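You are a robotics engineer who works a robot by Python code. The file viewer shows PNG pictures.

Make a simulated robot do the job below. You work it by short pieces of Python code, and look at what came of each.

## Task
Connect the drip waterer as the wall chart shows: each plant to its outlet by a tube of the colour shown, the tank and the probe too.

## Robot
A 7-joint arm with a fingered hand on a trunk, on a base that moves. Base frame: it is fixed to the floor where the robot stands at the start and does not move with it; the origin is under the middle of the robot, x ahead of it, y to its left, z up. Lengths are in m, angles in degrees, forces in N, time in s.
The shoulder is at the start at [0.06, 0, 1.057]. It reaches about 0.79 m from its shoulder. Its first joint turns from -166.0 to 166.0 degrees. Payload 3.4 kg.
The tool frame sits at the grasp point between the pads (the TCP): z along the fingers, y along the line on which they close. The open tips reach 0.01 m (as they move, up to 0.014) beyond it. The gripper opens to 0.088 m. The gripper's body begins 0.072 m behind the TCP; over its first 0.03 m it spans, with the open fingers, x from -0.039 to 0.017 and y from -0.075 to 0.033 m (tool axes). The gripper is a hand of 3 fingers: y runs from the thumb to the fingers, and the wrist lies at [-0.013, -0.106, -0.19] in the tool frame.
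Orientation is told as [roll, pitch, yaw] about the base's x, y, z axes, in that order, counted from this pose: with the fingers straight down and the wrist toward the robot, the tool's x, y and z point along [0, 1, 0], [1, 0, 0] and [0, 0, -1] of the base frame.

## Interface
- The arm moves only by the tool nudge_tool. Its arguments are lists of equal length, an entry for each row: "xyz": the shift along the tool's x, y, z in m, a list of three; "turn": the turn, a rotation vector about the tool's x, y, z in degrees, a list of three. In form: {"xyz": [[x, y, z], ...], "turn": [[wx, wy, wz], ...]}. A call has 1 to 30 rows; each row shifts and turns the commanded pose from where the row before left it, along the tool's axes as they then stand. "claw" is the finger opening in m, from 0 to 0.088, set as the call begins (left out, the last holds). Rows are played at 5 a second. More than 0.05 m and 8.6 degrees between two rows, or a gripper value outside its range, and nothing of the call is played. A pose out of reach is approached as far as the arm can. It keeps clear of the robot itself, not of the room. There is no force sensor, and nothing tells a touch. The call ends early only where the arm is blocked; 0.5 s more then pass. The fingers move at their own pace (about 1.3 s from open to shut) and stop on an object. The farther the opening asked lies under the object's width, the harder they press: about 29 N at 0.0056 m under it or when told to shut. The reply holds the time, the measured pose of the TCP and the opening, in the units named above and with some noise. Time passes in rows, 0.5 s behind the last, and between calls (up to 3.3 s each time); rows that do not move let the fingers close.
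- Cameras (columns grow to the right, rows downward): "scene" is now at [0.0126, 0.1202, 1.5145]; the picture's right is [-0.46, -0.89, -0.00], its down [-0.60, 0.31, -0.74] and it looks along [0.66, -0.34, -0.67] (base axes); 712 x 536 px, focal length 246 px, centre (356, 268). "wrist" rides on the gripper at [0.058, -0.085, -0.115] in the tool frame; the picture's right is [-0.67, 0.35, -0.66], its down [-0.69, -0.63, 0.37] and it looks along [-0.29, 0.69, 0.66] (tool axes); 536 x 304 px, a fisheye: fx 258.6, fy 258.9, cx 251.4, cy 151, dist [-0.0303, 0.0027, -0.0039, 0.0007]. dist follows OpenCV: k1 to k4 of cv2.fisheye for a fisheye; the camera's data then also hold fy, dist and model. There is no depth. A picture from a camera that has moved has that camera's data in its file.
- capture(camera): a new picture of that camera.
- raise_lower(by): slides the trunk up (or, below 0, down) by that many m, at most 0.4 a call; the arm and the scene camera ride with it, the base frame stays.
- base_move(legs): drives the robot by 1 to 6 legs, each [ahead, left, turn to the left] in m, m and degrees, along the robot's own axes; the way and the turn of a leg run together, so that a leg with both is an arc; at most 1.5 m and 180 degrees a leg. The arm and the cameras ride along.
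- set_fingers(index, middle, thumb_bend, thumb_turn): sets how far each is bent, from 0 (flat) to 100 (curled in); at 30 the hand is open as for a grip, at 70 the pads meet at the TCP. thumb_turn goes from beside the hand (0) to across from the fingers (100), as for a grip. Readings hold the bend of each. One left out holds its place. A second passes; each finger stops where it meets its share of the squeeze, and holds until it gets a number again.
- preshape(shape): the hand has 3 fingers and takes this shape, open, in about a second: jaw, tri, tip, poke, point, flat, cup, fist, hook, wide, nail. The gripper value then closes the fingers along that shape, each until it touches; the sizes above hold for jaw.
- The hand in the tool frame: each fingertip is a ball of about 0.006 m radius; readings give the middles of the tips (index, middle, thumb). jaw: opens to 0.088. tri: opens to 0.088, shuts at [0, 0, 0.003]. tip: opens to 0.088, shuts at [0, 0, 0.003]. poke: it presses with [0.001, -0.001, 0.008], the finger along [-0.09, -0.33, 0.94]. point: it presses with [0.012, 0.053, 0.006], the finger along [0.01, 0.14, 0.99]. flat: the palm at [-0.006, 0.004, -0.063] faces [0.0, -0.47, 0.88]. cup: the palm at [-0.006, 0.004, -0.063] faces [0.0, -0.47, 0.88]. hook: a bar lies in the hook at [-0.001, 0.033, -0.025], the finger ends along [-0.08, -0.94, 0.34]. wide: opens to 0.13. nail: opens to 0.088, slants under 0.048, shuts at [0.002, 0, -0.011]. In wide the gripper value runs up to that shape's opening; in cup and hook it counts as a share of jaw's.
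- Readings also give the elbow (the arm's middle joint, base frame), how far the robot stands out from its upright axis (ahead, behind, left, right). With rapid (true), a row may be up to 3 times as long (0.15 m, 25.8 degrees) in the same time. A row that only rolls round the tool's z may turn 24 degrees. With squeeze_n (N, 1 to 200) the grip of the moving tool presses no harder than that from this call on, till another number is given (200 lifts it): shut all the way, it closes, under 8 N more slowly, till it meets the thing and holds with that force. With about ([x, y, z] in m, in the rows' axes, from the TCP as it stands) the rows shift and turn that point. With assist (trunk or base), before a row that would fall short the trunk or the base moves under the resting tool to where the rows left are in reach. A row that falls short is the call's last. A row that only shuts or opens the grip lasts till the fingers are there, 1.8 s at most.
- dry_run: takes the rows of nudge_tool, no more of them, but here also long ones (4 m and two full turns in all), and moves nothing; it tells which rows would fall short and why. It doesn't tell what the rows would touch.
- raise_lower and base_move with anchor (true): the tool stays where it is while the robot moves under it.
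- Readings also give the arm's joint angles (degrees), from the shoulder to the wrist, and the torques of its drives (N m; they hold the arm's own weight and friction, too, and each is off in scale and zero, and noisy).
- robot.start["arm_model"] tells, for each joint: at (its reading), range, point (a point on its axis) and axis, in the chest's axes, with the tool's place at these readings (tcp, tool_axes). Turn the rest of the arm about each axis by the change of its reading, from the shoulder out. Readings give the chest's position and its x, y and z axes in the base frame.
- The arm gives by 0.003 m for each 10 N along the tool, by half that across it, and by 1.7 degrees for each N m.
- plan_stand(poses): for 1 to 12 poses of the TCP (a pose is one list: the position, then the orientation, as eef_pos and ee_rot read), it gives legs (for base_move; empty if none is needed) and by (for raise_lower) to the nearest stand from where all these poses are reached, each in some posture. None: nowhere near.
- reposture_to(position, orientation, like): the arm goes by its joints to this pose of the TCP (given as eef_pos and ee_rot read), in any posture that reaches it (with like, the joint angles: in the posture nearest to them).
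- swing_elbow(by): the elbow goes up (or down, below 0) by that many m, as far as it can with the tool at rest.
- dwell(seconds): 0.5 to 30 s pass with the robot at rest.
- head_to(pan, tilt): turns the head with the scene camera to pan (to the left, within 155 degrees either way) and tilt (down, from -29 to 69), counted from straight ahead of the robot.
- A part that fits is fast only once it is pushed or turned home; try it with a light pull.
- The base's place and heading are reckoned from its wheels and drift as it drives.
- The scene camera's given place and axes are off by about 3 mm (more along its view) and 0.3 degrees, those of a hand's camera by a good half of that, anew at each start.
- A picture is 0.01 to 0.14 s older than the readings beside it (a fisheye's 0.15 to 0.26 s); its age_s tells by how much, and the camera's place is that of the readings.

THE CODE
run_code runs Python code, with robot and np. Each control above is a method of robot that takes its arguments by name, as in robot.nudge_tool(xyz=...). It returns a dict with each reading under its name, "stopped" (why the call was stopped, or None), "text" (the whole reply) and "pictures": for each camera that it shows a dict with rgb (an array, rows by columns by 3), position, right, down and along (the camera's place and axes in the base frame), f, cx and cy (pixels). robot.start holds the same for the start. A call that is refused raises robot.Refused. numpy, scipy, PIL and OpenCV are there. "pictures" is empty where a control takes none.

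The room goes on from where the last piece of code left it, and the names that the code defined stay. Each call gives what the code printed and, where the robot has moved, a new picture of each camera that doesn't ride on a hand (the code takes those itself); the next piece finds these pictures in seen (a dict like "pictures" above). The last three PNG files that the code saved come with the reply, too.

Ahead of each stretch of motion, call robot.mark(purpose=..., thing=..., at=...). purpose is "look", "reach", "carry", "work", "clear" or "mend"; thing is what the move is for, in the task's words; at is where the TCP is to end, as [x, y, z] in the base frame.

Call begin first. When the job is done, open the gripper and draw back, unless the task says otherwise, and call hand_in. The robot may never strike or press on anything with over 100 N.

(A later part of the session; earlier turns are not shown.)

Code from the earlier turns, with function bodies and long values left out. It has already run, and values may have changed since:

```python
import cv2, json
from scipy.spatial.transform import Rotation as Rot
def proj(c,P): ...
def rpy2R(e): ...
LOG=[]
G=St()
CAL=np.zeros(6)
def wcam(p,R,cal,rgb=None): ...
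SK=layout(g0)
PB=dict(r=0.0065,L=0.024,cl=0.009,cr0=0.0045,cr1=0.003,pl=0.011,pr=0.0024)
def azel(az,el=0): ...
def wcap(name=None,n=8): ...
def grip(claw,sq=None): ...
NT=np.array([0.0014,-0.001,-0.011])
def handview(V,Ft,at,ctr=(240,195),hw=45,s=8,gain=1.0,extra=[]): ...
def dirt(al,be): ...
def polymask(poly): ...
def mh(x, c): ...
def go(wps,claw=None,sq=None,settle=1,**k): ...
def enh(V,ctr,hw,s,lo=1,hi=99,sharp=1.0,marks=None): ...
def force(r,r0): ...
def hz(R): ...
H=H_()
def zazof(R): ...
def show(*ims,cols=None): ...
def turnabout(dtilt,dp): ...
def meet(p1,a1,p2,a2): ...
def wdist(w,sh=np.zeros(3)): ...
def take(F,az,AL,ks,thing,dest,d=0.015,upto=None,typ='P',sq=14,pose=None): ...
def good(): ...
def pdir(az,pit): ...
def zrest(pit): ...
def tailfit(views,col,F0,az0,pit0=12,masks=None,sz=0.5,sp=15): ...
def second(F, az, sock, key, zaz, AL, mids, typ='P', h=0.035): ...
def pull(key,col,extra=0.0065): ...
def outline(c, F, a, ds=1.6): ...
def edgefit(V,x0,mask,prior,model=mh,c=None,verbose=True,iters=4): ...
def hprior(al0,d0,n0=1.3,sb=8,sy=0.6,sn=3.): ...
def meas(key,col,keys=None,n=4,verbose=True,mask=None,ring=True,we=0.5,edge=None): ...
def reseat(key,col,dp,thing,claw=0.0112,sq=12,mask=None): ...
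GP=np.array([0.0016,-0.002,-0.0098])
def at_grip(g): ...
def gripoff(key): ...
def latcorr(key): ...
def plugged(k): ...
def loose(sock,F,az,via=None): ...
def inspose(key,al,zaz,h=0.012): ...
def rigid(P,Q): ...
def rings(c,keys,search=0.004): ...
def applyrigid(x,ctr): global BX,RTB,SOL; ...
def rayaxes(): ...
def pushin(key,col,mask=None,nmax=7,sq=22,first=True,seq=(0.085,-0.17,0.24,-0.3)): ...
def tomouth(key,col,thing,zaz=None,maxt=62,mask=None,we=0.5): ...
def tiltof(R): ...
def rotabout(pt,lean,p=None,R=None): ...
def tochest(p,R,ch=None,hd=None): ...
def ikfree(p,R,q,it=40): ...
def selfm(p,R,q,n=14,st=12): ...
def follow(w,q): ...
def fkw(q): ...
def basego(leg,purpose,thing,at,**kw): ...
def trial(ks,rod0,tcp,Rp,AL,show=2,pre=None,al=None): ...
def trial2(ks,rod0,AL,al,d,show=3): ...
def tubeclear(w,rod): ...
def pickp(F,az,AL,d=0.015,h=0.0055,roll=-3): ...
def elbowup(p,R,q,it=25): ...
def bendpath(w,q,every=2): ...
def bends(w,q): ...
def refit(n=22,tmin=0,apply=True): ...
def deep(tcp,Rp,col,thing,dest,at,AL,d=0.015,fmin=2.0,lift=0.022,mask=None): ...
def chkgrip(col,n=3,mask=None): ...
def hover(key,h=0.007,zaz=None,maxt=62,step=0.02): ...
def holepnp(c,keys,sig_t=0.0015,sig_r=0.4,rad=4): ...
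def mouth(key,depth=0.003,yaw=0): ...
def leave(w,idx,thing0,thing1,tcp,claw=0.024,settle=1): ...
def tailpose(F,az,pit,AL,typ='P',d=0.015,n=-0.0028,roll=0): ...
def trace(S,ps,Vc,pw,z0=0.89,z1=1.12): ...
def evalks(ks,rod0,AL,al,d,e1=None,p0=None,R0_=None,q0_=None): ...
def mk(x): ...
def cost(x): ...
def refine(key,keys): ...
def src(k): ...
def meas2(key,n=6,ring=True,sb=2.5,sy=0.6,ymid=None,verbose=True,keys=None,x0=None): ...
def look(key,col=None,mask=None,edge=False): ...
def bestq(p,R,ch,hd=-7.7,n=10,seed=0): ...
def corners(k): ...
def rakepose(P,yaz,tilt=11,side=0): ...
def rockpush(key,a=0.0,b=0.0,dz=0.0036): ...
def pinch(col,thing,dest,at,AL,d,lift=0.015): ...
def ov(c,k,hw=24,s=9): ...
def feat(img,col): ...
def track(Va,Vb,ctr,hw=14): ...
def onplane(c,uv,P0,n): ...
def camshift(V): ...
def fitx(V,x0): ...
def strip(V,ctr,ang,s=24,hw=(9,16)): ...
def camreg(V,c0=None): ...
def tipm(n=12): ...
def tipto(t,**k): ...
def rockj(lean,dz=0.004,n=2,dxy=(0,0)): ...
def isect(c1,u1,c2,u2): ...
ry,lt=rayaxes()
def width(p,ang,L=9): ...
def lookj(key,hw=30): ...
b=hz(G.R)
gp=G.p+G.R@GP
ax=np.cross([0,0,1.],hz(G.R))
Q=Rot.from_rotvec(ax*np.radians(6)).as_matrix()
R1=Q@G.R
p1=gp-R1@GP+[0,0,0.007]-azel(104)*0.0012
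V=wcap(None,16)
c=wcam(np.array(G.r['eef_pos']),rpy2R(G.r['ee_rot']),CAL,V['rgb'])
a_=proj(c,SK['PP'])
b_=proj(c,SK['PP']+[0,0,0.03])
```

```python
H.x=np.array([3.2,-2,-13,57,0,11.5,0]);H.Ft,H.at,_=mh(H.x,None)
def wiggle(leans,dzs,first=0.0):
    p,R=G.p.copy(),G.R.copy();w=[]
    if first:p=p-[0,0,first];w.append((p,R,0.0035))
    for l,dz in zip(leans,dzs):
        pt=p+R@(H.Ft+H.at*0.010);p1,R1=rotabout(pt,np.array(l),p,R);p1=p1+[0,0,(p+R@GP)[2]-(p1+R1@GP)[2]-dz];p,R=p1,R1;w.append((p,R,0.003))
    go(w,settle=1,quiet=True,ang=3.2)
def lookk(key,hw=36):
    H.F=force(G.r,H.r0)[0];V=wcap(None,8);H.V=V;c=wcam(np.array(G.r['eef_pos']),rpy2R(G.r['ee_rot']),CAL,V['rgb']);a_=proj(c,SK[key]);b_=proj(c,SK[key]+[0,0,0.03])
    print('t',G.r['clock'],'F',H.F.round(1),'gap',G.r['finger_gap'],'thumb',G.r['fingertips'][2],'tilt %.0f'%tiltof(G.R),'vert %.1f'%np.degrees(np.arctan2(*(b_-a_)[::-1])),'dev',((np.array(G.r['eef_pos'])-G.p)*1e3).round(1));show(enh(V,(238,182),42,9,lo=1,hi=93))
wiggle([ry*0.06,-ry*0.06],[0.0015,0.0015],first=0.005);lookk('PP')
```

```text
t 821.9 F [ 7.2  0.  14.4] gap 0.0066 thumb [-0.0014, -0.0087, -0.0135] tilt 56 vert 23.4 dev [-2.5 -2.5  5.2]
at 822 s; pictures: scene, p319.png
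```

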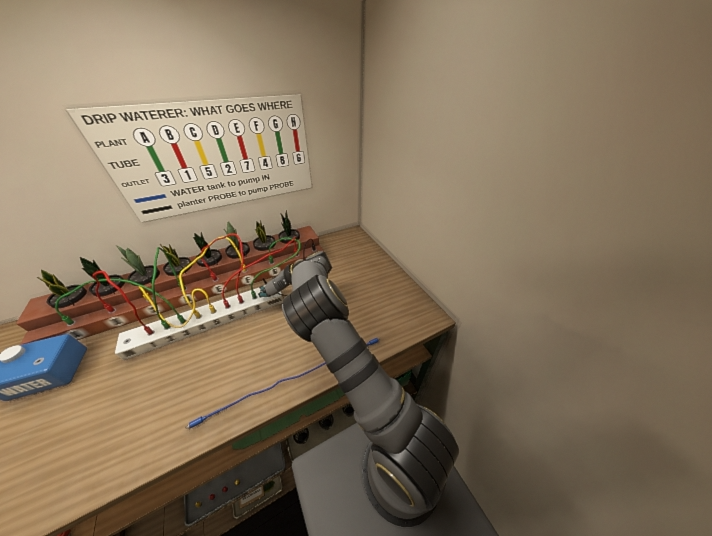

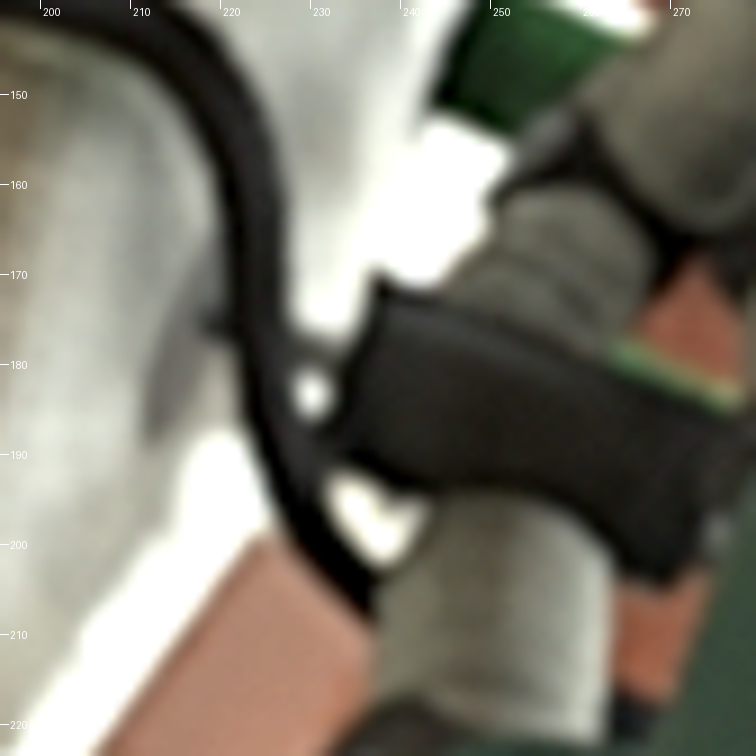

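```python
robot.mark(purpose='mend',thing='probe jack: pinch it higher to press it home',at=(G.p+[0,0,0.014]).tolist())
go([(G.p+[0,0,0.0055],None,0.006)],settle=0,quiet=True)
go([(G.p,None),(G.p+[0,0,0.008],None,0.008)],claw=0.0135,sq=8,settle=1,quiet=True);H.r0=G.r
lookk('PP');print(G.r['fingertips'])
```

```text
t 824.4 F [0. 0. 0.] gap 0.0155 thumb [0.0029, -0.015, -0.0113] tilt 56 vert 24.0 dev [-1.8 -0.9  0.4]
[[0.0023, 0.0128, -0.0099], [-0.0079, -0.0021, -0.0333], [0.0029, -0.015, -0.0113]]
at 825 s; pictures: scene, p320.png
```

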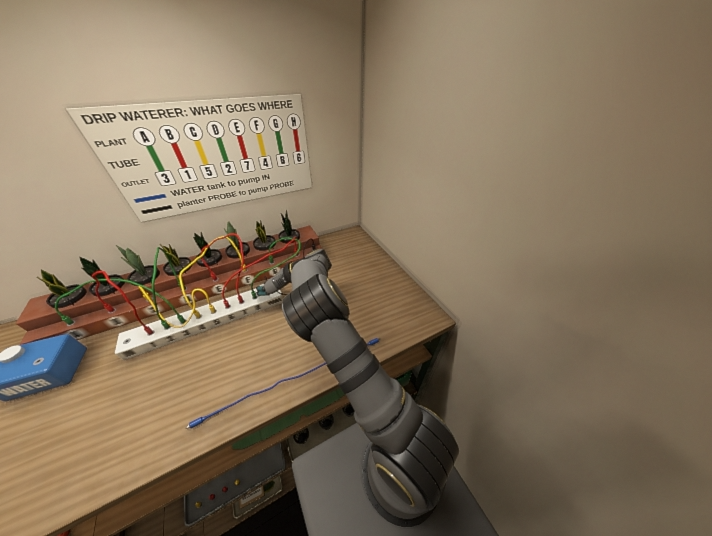

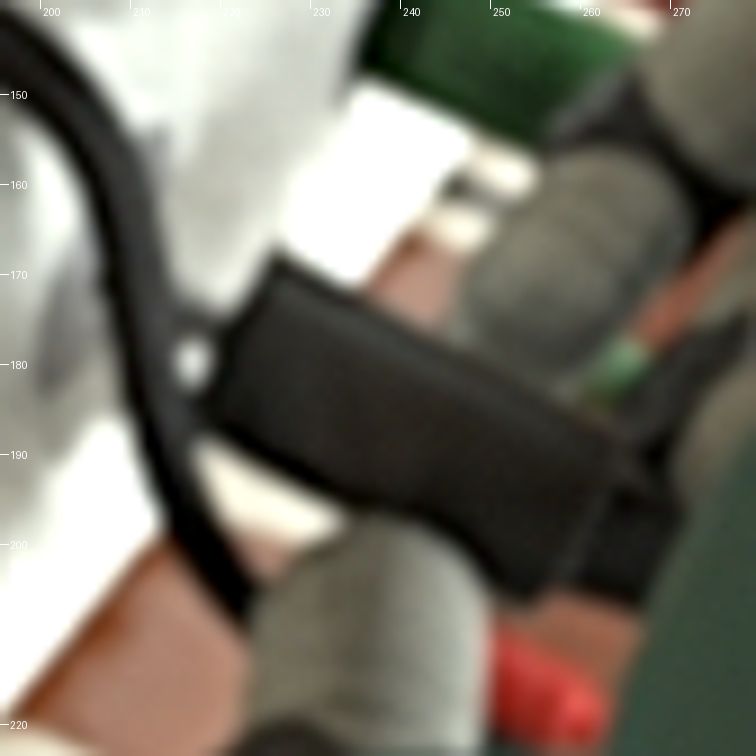

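```python
print(GP,NT)
V=wcap(None,16)
mk_=np.zeros((304,536),np.uint8);cv2.fillPoly(mk_,[np.array([(232,196),(250,196),(252,230),(220,230),(220,205)]),np.array([(190,150),(216,150),(219,186),(226,215),(200,215)]),np.array([(268,170),(300,170),(300,230),(268,230)])],1);mk_=mk_>0
for yy in (-2.7,-1.1,0.5):
    mid=np.array([2.2,yy,-11.])
    def pr(x):
        p=dirt(x[3],x[4]);w=x[:3]-mid;Ft,at,_=mh(x,None);t=(np.array(G.r['eef_pos'])+G.R@(Ft+at*0.0115)-SK['PP'])*1e3
        return np.r_[w[1]/0.05,w@p/0.1,(t[:2]@ry-1.8)/0.3,(x[5]-15.5)/4]
    x=edgefit(V,[2.5,yy,-11,63,0,15.7,0],mk_,pr,verbose=False,iters=5);Ft,at,_=mh(x,None);pin=G.R@at;yv=azel(104)
    cone=np.array(G.r['eef_pos'])+G.R@(Ft-at*0.0275);pinch=np.array(G.r['eef_pos'])+G.R@np.array([0.0024,-0.001,-0.011])
    mo=(np.array(G.r['eef_pos'])+G.R@(Ft+at*0.0115)-SK['PP'])*1e3
    print(x.round(1),'pin b,y',np.round([pin@b,pin@yv],2),'cone-pinch b,y,z',np.round([(cone-pinch)@b*1e3,(cone-pinch)@yv*1e3,(cone-pinch)[2]*1e3],1),'pivot-pinch',np.round([(SK['PP']+mo*1e-3-pinch)@b*1e3,(SK['PP']+mo*1e-3-pinch)@yv*1e3],1),mo.round(1))
show(handview(V,Ft,at,ctr=(238,182),hw=42,s=9))
```

```text
[ 0.0016 -0.002  -0.0098] [ 0.0014 -0.001  -0.011 ]
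[  3.4  -2.7 -13.6  64.6   1.8  15.5   0. ] pin b,y [-0.14  0.02] cone-pinch b,y,z [-0.9 -1.9 12.5] pivot-pinch [-6.6 -1.3] [ 0.5  2.  -2.9]
[  2.4  -1.1 -11.5  69.5  -1.   16.2   0.1] pin b,y [-0.23 -0.03] cone-pinch b,y,z [ 2.2  0.3 11.2] pivot-pinch [-6.7 -1. ] [ 0.3  2.2 -3.5]
[ 1.7  0.5 -9.4 73.9 -4.1 16.8  0.2] pin b,y [-0.3  -0.09] cone-pinch b,y,z [5.  2.4 9.8] pivot-pinch [-6.8 -0.9] [ 0.2  2.2 -4. ]
at 825 s; pictures: p321.png
```

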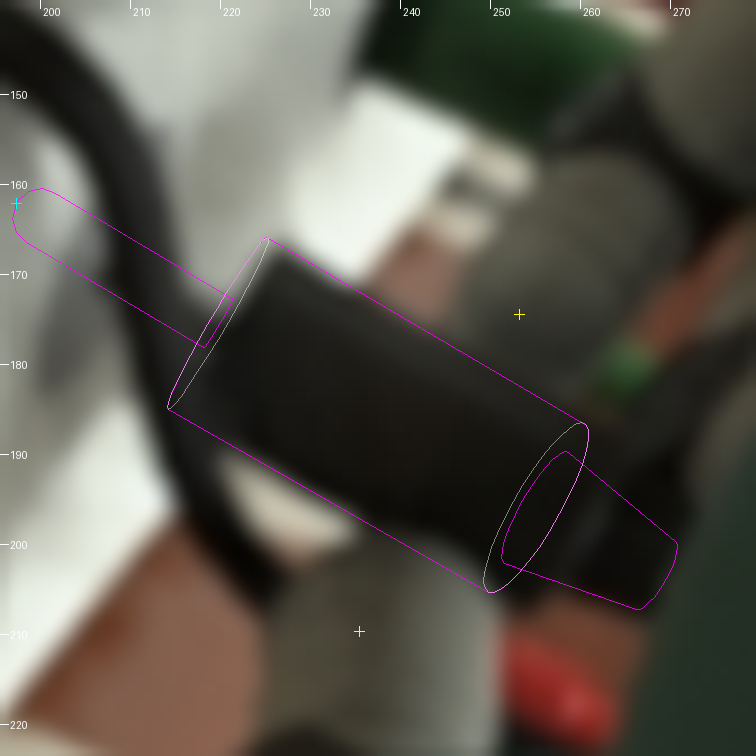

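```python
for r,p,R in LOG[-15:]:
    q_=(np.array(r['eef_pos'])+rpy2R(r['ee_rot'])@np.array([0.003,-0.002,-0.0128])-SK['PP'])*1e3;q2=(p+R@np.array([0.003,-0.002,-0.0128])-SK['PP'])*1e3
    print(r['clock'],'meas ry,lt,z',np.round([q_[:2]@ry,q_[:2]@lt,q_[2]],1),'b,y',np.round([q_@b,q_@yv],1),'cmd b,y',np.round([q2@b,q2@yv,q2[2]],1),'tilt %.0f'%tiltof(R),'roll %.1f'%np.degrees(np.arcsin(R[2,1])),zazof(R).round(1))
print(b,hz(G.R),ry)
```

```text
801.4 meas ry,lt,z [-5.1  2.2 42.4] b,y [-5.5 -1.1] cmd b,y [-3.3  0.  43.2] tilt 61 roll 0.0 14.0
806.1 meas ry,lt,z [ 1.   0.7 33.5] b,y [0.5 1.1] cmd b,y [ 3.   1.2 34.2] tilt 63 roll -0.0 14.0
811.5 meas ry,lt,z [ 2.8  0.1 27.2] b,y [2.3 1.7] cmd b,y [ 4.7  1.5 26.7] tilt 63 roll -0.0 14.0
812.3 meas ry,lt,z [ 2.1 -0.5 25.3] b,y [2.  0.8] cmd b,y [ 4.7  1.5 23.7] tilt 63 roll -0.0 14.0
813.3 meas ry,lt,z [ 1.6  2.1 22.7] b,y [0.1 2.6] cmd b,y [ 3.7  1.3 19.6] tilt 65 roll 0.3 14.2
814.4 meas ry,lt,z [ 4.1 -1.3 22.6] b,y [4.1 1.3] cmd b,y [ 6.9  1.3 16.4] tilt 59 roll 0.5 14.3
814.8 meas ry,lt,z [ 4.5 -1.3 22.3] b,y [4.5 1.5] cmd b,y [ 6.9  1.3 16.4] tilt 59 roll 0.5 14.3
815.7 meas ry,lt,z [ 3.3 -1.  19.4] b,y [3.3 1.1] cmd b,y [ 6.3  0.7 14.3] tilt 61 roll 3.9 16.2
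816.5 meas ry,lt,z [ 1.4 -0.1 19.1] b,y [1.2 0.7] cmd b,y [ 4.2 -0.5 13.1] tilt 65 roll 6.0 17.2
817.8 meas ry,lt,z [ 2.6 -0.6 17.6] b,y [2.5 1. ] cmd b,y [ 7.6  1.5 12.4] tilt 63 roll 2.8 15.7
818.6 meas ry,lt,z [ 3.1 -0.1 16.7] b,y [2.6 1.7] cmd b,y [ 7.6  3.6 10.4] tilt 62 roll -0.8 13.8
820.0 meas ry,lt,z [ 3.1 -0.5 19.8] b,y [2.8 1.4] cmd b,y [ 7.7  2.4 17.8] tilt 56 roll -0.8 13.8
821.9 meas ry,lt,z [ 4.2 -2.1 14.9] b,y [4.6 0.7] cmd b,y [7.7 2.4 9.8] tilt 56 roll -0.8 13.8
822.5 meas ry,lt,z [ 4.7 -3.6 17.2] b,y [ 5.9 -0.3] cmd b,y [ 7.7  2.4 15.3] tilt 56 roll -0.8 13.8
824.4 meas ry,lt,z [ 5.8 -1.6 23.7] b,y [5.7 2. ] cmd b,y [ 7.7  2.4 23.3] tilt 56 roll -0.8 13.8
[0.9695 0.2449 0.    ] [0.9713 0.2378 0.    ] [0.6581 0.7529]
at 825 s; pictures: none, as the robot has not moved
```

```python
go([(G.p+b*0.0012-yv*0.001+[0,0,0.0125],None,0.007)],settle=1,quiet=True);V=wcap(None,6);im0=enh(V,(232,180),46,8,lo=1,hi=93)
grip(0.0,8);go([(G.p,None)],settle=0,quiet=True);print(G.r['fingertips'],G.r['finger_gap']);V=wcap(None,8);show(im0,enh(V,(232,180),46,8,lo=1,hi=93))
```

```text
t 827.8 gap 0.0 tips [[0.0026, 0.0029, -0.0092], [-0.0075, -0.0029, -0.0405], [0.001, -0.0047, -0.0097]] bend [76.0, 93.0, 58.0, 100.0] dev [-2.2 -1.7 -1.4] tq [-0.08, -11.75, -2.44, -4.84, 0.69, -0.26, 0.05]
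[[0.003, 0.0035, -0.0098], [-0.008, -0.0022, -0.0447], [0.0008, -0.0045, -0.0108]] 0.0
at 829 s; pictures: scene, p322.png
```

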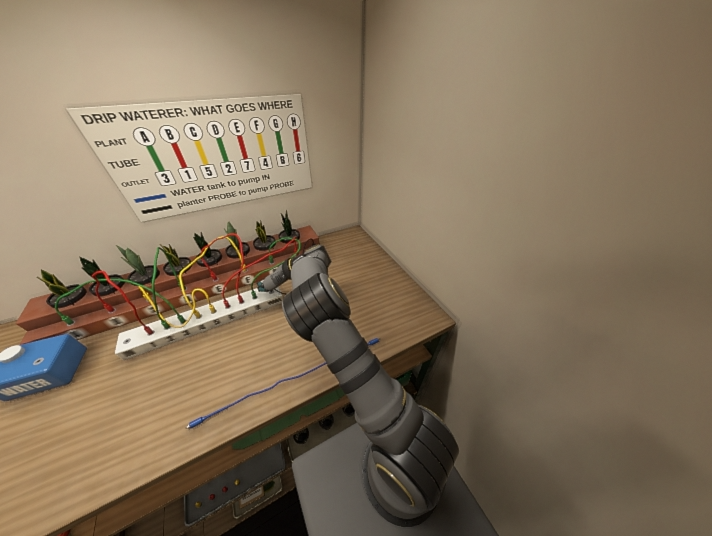

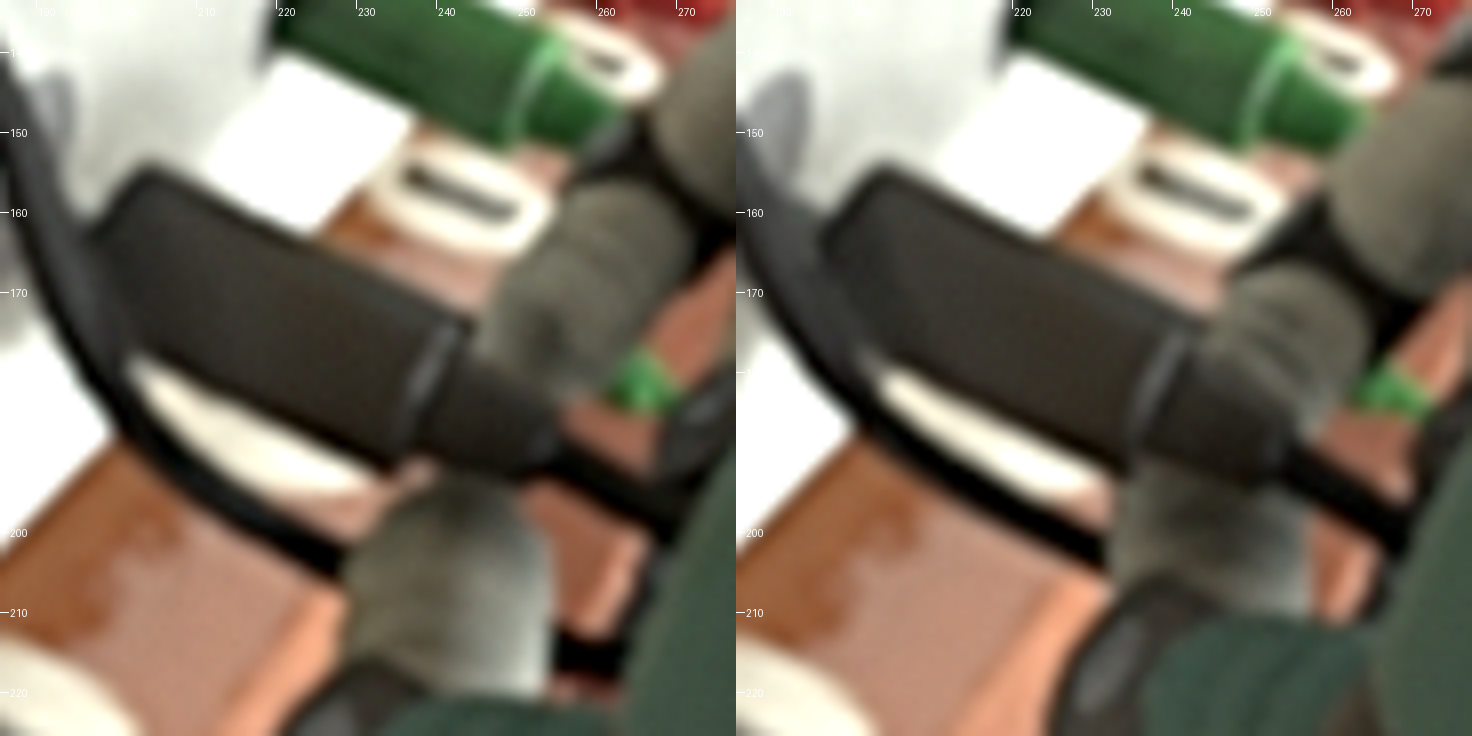

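```python
V=wcap(None,16)
mk_=polymask([(180,140),(197,155),(202,178),(225,200),(225,215),(180,200)])|polymask([(232,194),(256,197),(256,230),(228,230)])|polymask([(256,170),(300,170),(300,230),(256,230)])
pe=np.array(G.r['eef_pos'])
def mw(x,c):
    a=np.r_[ry*x[3]*0.01+lt*x[4]*0.01,-1];a/=np.linalg.norm(a);piv=SK['PP']+np.r_[ry*x[0]+lt*x[1],x[2]]*1e-3;Fw=piv-a*0.0115
    return G.R.T@(Fw-pe),G.R.T@a,PB
for r0_ in (0,1.8,3.5):
    x=edgefit(V,[r0_,0.5,-3,0,0,0],mk_,lambda x:np.r_[(x[0]-r0_)/0.1,x[3]/6],model=mw,verbose=False,iters=5);Ft,at,_=mw(x,None)
    cone=Ft-at*0.0275;dd=G.R@(cone-np.array([0.0024,-0.001,-0.0105]))*1e3
    print(x.round(1),'cone tool',(cone*1e3).round(1),'cone-pinch b,y,z',np.round([dd@b,dd@yv,dd[2]],1))
    if r0_==1.8:im=handview(V,Ft,at,ctr=(228,178),hw=44,s=9)
show(im)
```

```text
[-0.   0.2 -3.7  3.4  5.4  0.1] cone tool [  5.8  -4.8 -18.5] cone-pinch b,y,z [-8.5 -3.8  1.6]
[ 1.8  0.2 -3.7  5.3  5.3  0.1] cone tool [  5.4  -4.1 -17.8] cone-pinch b,y,z [-7.7 -3.1  1.6]
[ 3.5  0.2 -3.8  6.9  5.3  0.2] cone tool [  5.   -3.5 -17. ] cone-pinch b,y,z [-6.8 -2.5  1.5]
at 832 s; pictures: p323.png
```

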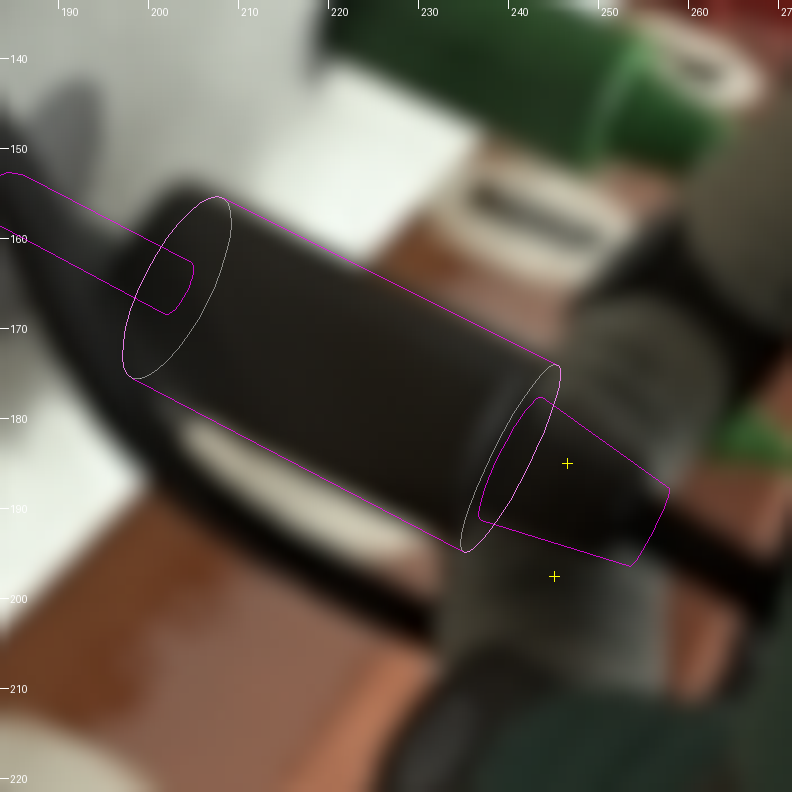

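```python
go([(G.p,None),(G.p-b*0.0065-yv*0.0028+[0,0,0.0003],None,0.005)],claw=0.013,sq=8,settle=1,quiet=True);V=wcap(None,6);im0=enh(V,(232,180),46,8,lo=1,hi=93)
print(G.r['fingertips'],(np.array(G.r['eef_pos'])-G.p)*1e3);show(im0)
```

```text
[[0.0025, 0.0125, -0.0103], [-0.0079, -0.0025, -0.0393], [0.0022, -0.0123, -0.0109]] [-2.0032 -2.3767 -0.2966]
at 835 s; pictures: scene, p324.png
```

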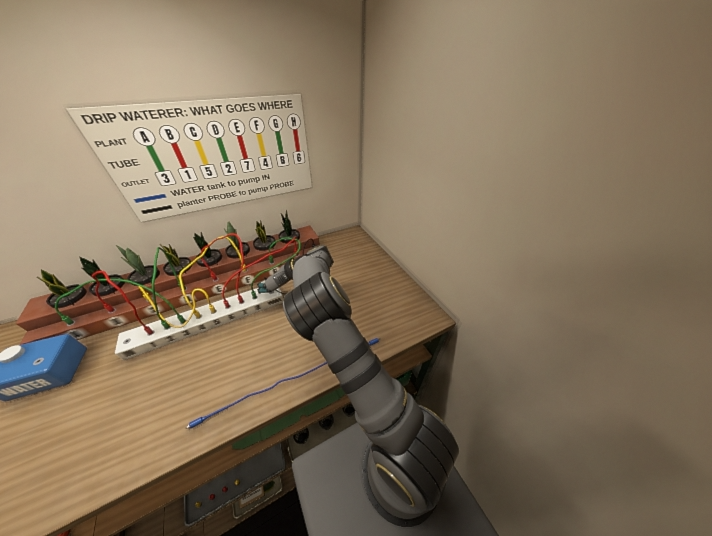

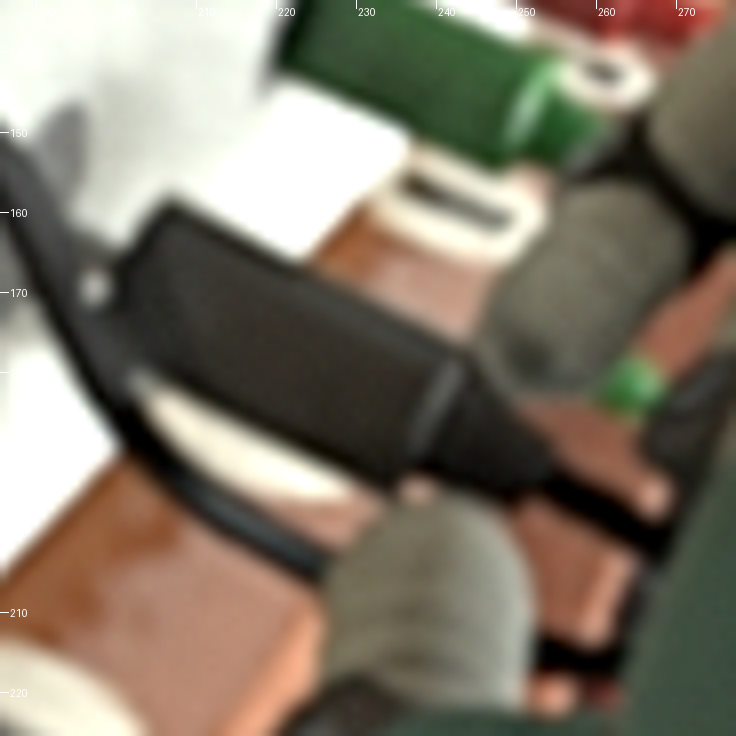

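```python
grip(0.0,10);V=wcap(None,8);H.r0=G.r;show(enh(V,(232,180),46,8,lo=1,hi=93))
```

```text
t 836.8 gap 0.0051 tips [[0.003, 0.008, -0.0105], [-0.0066, -0.0025, -0.0454], [0.0018, -0.0103, -0.0128]] bend [74.0, 97.0, 50.0, 100.0] dev [-2.1 -2.3 -0.2] tq [0.15, -11.06, -2.54, -4.47, 0.5, -0.19, 0.05]
at 837 s; pictures: scene, p325.png
```

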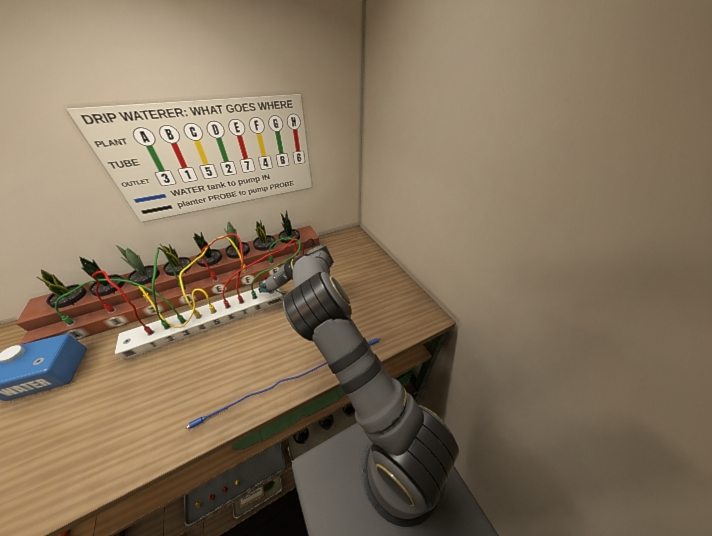

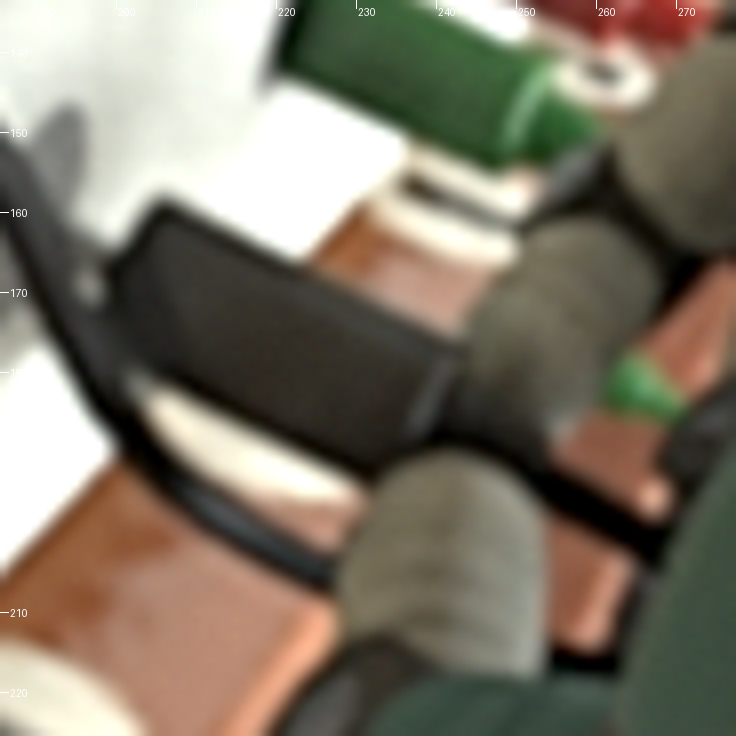

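```python
robot.mark(purpose='work',thing='probe jack into the pump PROBE socket',at=(G.p-[0,0,0.012]).tolist())
def lookn(key,ctr=(226,176),hw=48):
    H.F=force(G.r,H.r0)[0];V=wcap(None,8);H.V=V;c=wcam(np.array(G.r['eef_pos']),rpy2R(G.r['ee_rot']),CAL,V['rgb']);a_=proj(c,SK[key]);b_=proj(c,SK[key]+[0,0,0.03]);q_=(np.array(G.r['eef_pos'])+G.R@np.array([0.0024,-0.001,-0.011])-SK[key])*1e3
    print('t',G.r['clock'],'F',H.F.round(1),'gap',G.r['finger_gap'],'tips',G.r['fingertips'][0],G.r['fingertips'][2],'tilt %.0f'%tiltof(G.R),'vert %.1f'%np.degrees(np.arctan2(*(b_-a_)[::-1])),'dev',((np.array(G.r['eef_pos'])-G.p)*1e3).round(1),'pinch b,y,z',np.round([q_@b,q_@yv,q_[2]],1));show(enh(V,ctr,hw,8,lo=1,hi=93))
go([(G.p-b*0.0005+[0,0,-0.008],None,0.003)],claw=0.0,sq=18,settle=1,quiet=True);lookn('PP')
```

```text
t 838.2 F [ 7.3  3.2 10.7] gap 0.0023 tips [0.0033, 0.0039, -0.0126] [0.0014, -0.0073, -0.0125] tilt 56 vert 24.1 dev [-1.2  0.5  3.6] pinch b,y,z [ 2.6  0.4 31.2]
at 838 s; pictures: scene, p326.png
```

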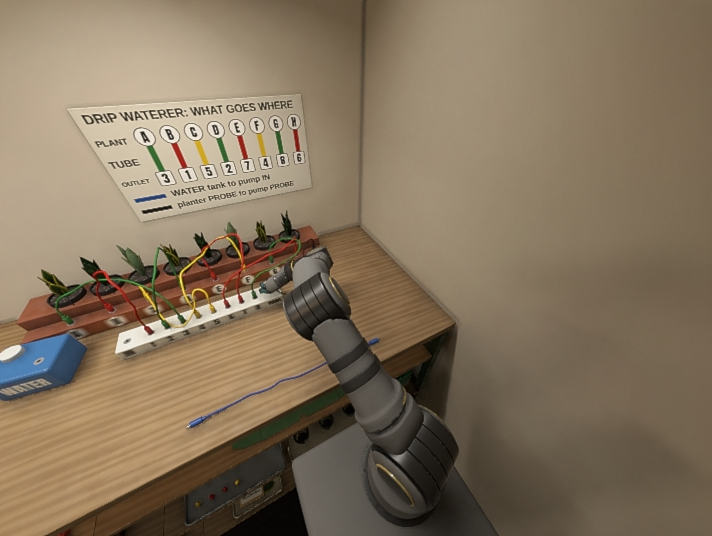

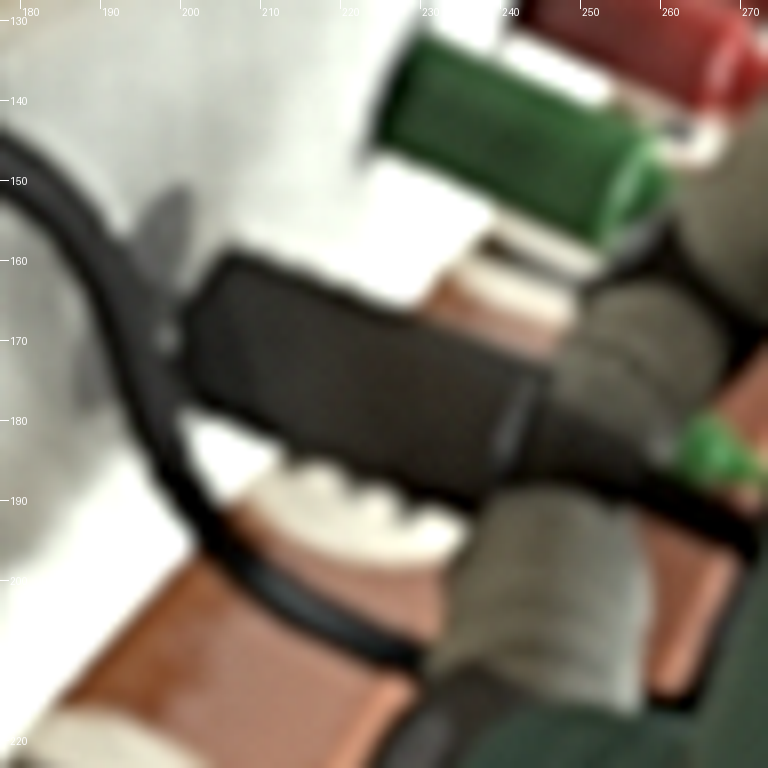

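```python
go([(G.p+[0,0,0.004],None,0.005),(G.p+[0,0,0.0055]-b*0.0022,None,0.005)],claw=0.011,sq=10,settle=2,quiet=True);lookn('PP')
```

```text
t 839.3 F [-1.  -0.6 -0.8] gap 0.0127 tips [0.0013, 0.0128, -0.0101] [0.0018, -0.013, -0.01] tilt 56 vert 24.2 dev [-1.3 -2.  -0.5] pinch b,y,z [-0.2 -2.  32.6]
at 839 s; pictures: scene, p327.png
```

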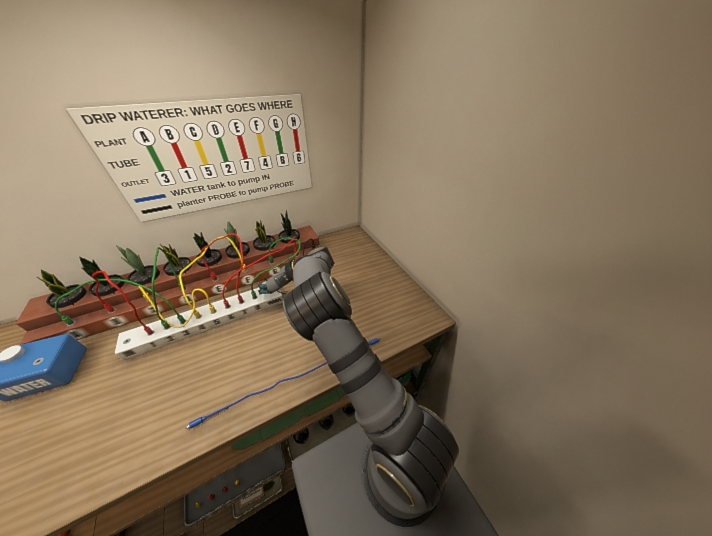

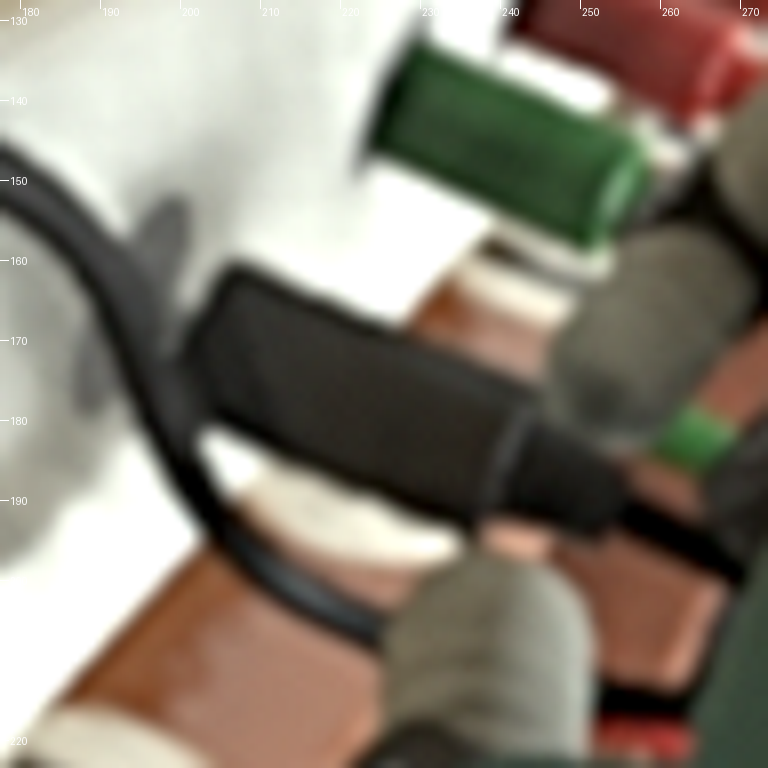

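```python
go([(G.p+yv*0.0016-b*0.001,None,0.005)],settle=0,quiet=True);grip(0.0,10);H.r0=G.r;V=wcap(None,6);im0=enh(V,(226,176),48,8,lo=1,hi=93);show(im0)
if G.r['finger_gap']>0.0035:
    go([(G.p+[0,0,-0.008],None,0.003)],claw=0.0,sq=14,settle=1,quiet=True);lookn('PP')
```

```text
t 841.5 gap 0.0063 tips [[0.0033, 0.0087, -0.0094], [-0.0067, -0.0031, -0.0457], [0.0021, -0.0111, -0.0124]] bend [74.0, 98.0, 50.0, 100.0] dev [-1.1 -1.4  0. ] tq [0.17, -11.16, -2.56, -4.35, 0.46, -0.19, 0.05]
t 842.6 F [ 3.7  0.8 10.2] gap 0.0057 tips [0.0033, 0.0075, -0.0106] [-0.0003, -0.0098, -0.0118] tilt 56 vert 24.4 dev [-3.3 -1.9  2.5] pinch b,y,z [-3.2  0.1 27.6]
at 843 s; pictures: scene, p328.png, p329.png
```

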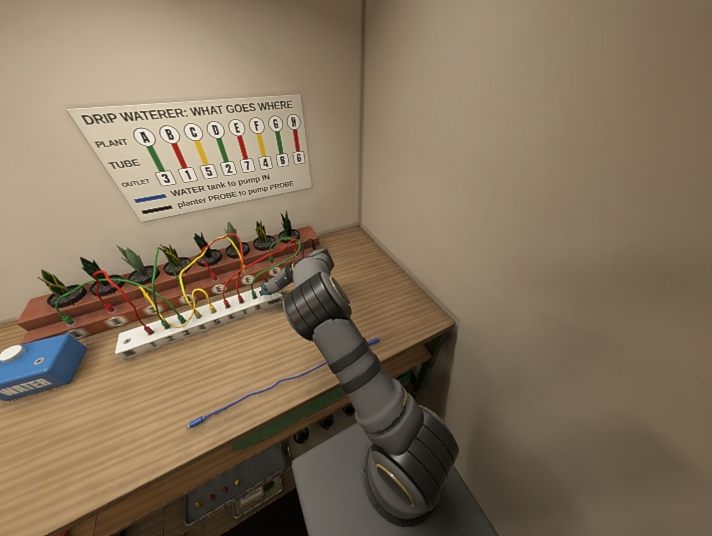

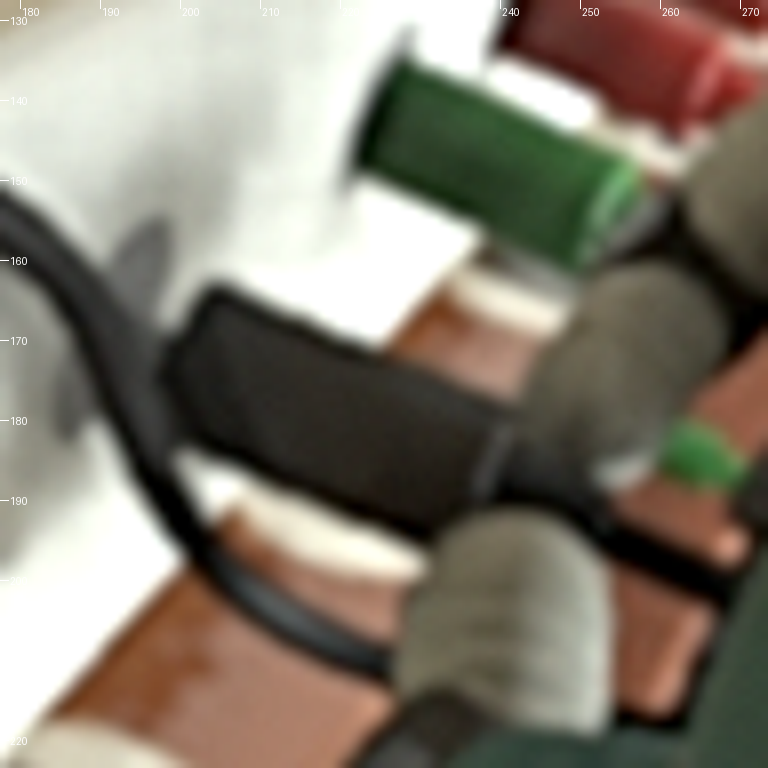

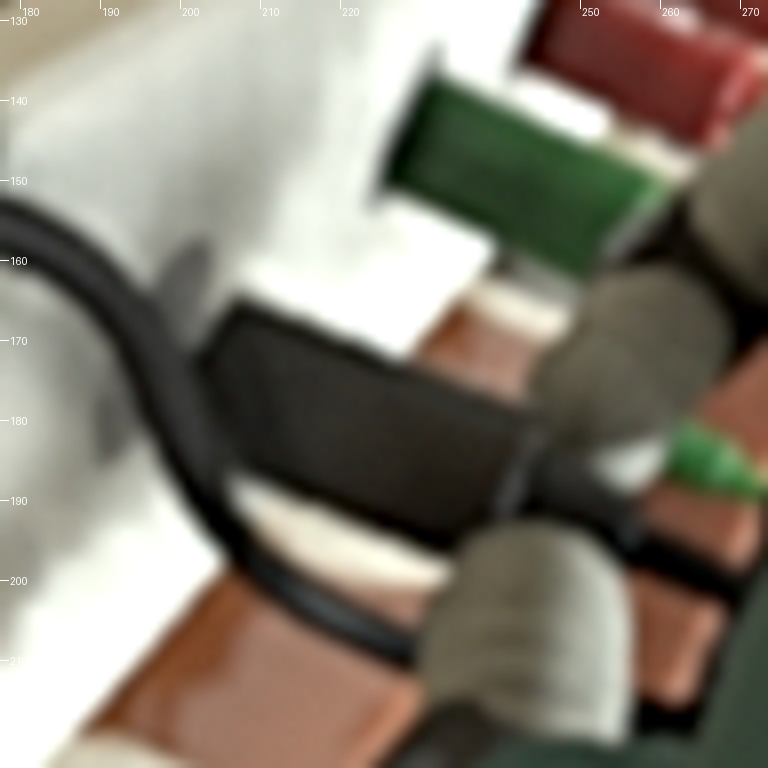

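```python
go([(G.p+b*0.0016+[0,0,-0.005],None,0.0025)],settle=1,quiet=True);lookn('PP')
```

```text
t 843.7 F [ 2.1  0.5 10. ] gap 0.0053 tips [0.0033, 0.0075, -0.0106] [-0.0007, -0.0103, -0.0114] tilt 56 vert 24.2 dev [-2.8 -2.3  5. ] pinch b,y,z [-1.2 -0.4 25.1]
at 844 s; pictures: scene, p330.png
```

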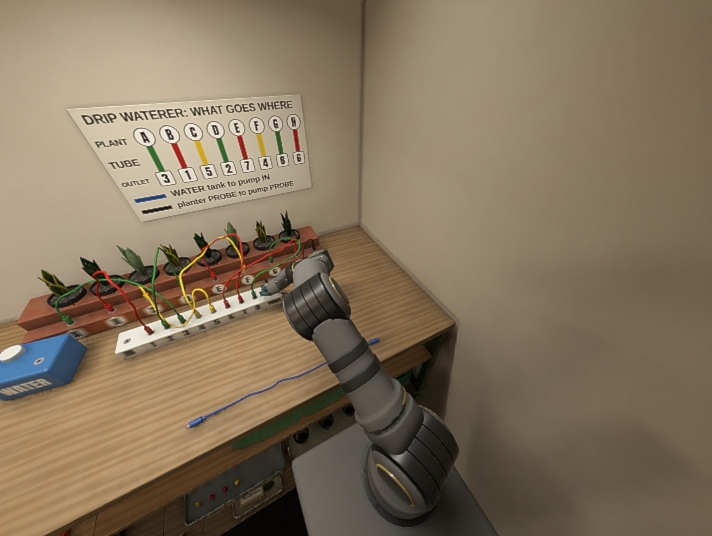

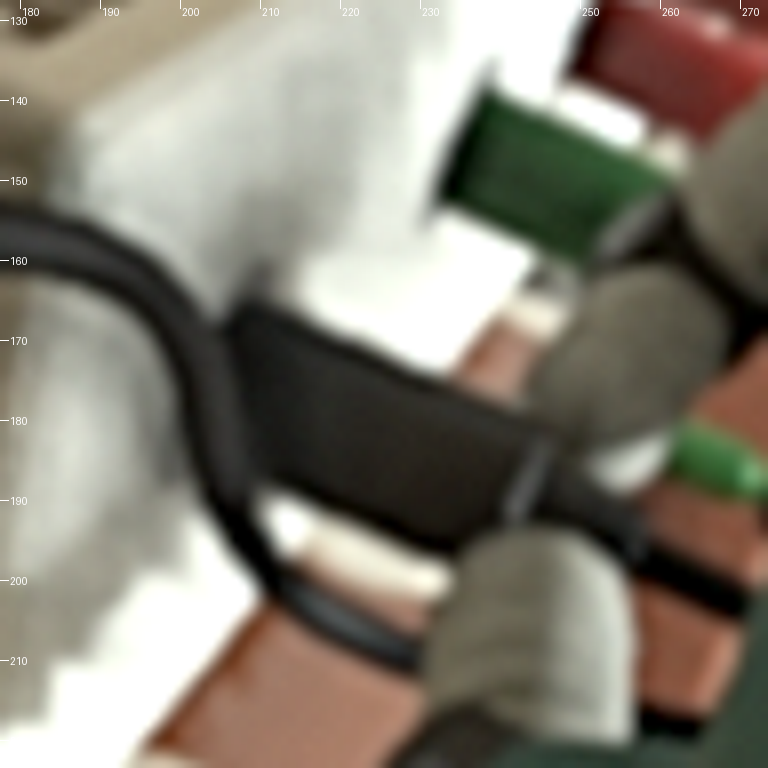

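```python
go([(G.p+b*0.0005+[0,0,-0.004],None,0.002)],settle=1,quiet=True);lookn('PP',(222,178),36)
```

```text
t 844.6 F [ 4.8 -0.4 17. ] gap 0.0058 tips [0.0033, 0.0075, -0.0106] [0.0002, -0.0101, -0.0125] tilt 56 vert 24.3 dev [-2.3 -2.2  8.2] pinch b,y,z [-0.1 -0.4 24.3]
at 845 s; pictures: scene, p331.png
```

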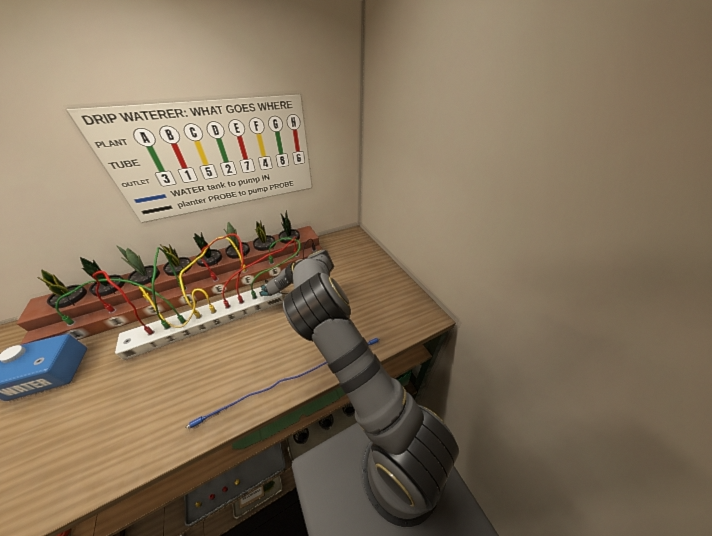

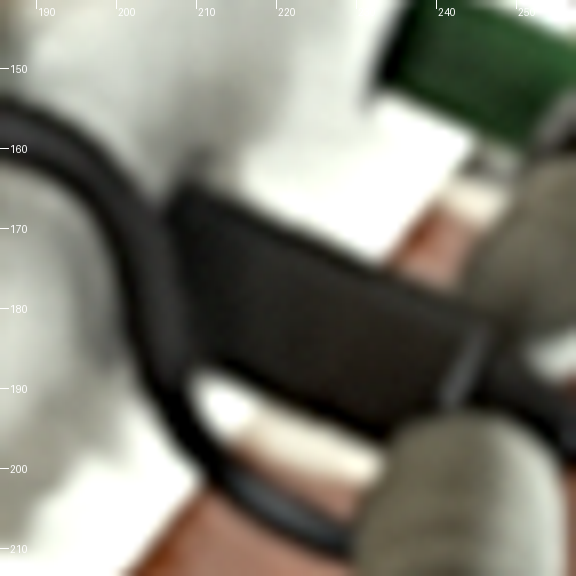

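```python
go([(G.p+[0,0,0.0082+0.0062],None,0.005)],claw=0.0,sq=16,settle=1,quiet=True);lookn('PP',(222,178),40)
```

```text
t 845.9 F [ 4.3  0.2 -1.1] gap 0.0019 tips [0.0029, 0.0052, -0.0111] [0.0029, -0.0082, -0.0127] tilt 56 vert 24.0 dev [ 0.6 -1.3 -2.5] pinch b,y,z [ 2.9 -0.2 28. ]
at 846 s; pictures: scene, p332.png
```

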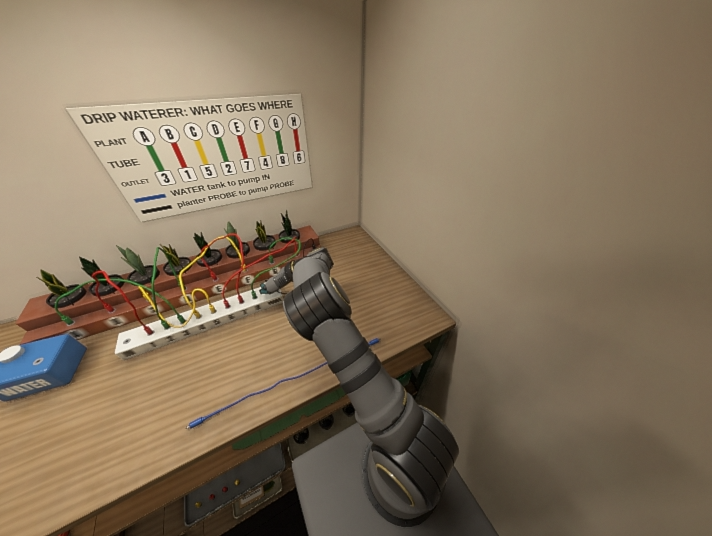

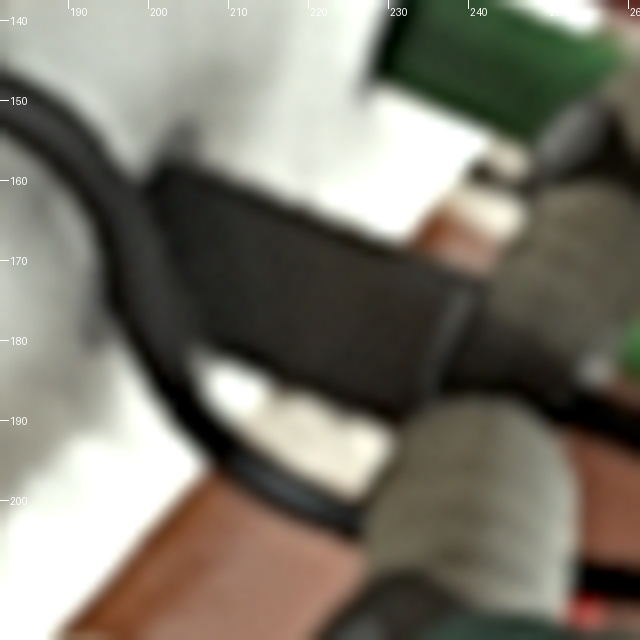

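```python
robot.mark(purpose='work',thing='probe jack: light pull to check it',at=(G.p-[0,0,0.008]).tolist())
go([(G.p,None),(G.p-b*0.0008+[0,0,-0.004],None,0.005),(G.p-b*0.0014+[0,0,-0.0145],None,0.006)],claw=0.018,sq=16,settle=1,quiet=True);V=wcap(None,4);im0=enh(V,(232,182),44,7,lo=1,hi=93)
grip(0.0,16);H.r0=G.r
go([(G.p+[0,0,0.006],None,0.004)],settle=1,quiet=True);lookn('PP',(232,182),44);show(im0)
```

```text
t 849.3 gap 0.007 tips [[0.0037, 0.0085, -0.0099], [-0.0068, -0.0024, -0.0445], [0.0023, -0.0123, -0.012]] bend [74.0, 97.0, 50.0, 100.0] dev [-1.5 -1.8 -1.1] tq [0.25, -12.36, -2.94, -4.81, 0.9, -0.18, 0.0]
t 850.2 F [-2.7  0.9 -7.6] gap 0.0053 tips [0.0047, 0.0088, -0.0092] [0.0041, -0.0116, -0.0117] tilt 56 vert 23.8 dev [ 0.5 -1.  -3.6] pinch b,y,z [ 1.4  0.1 18.4]
at 850 s; pictures: scene, p333.png, p334.png
```

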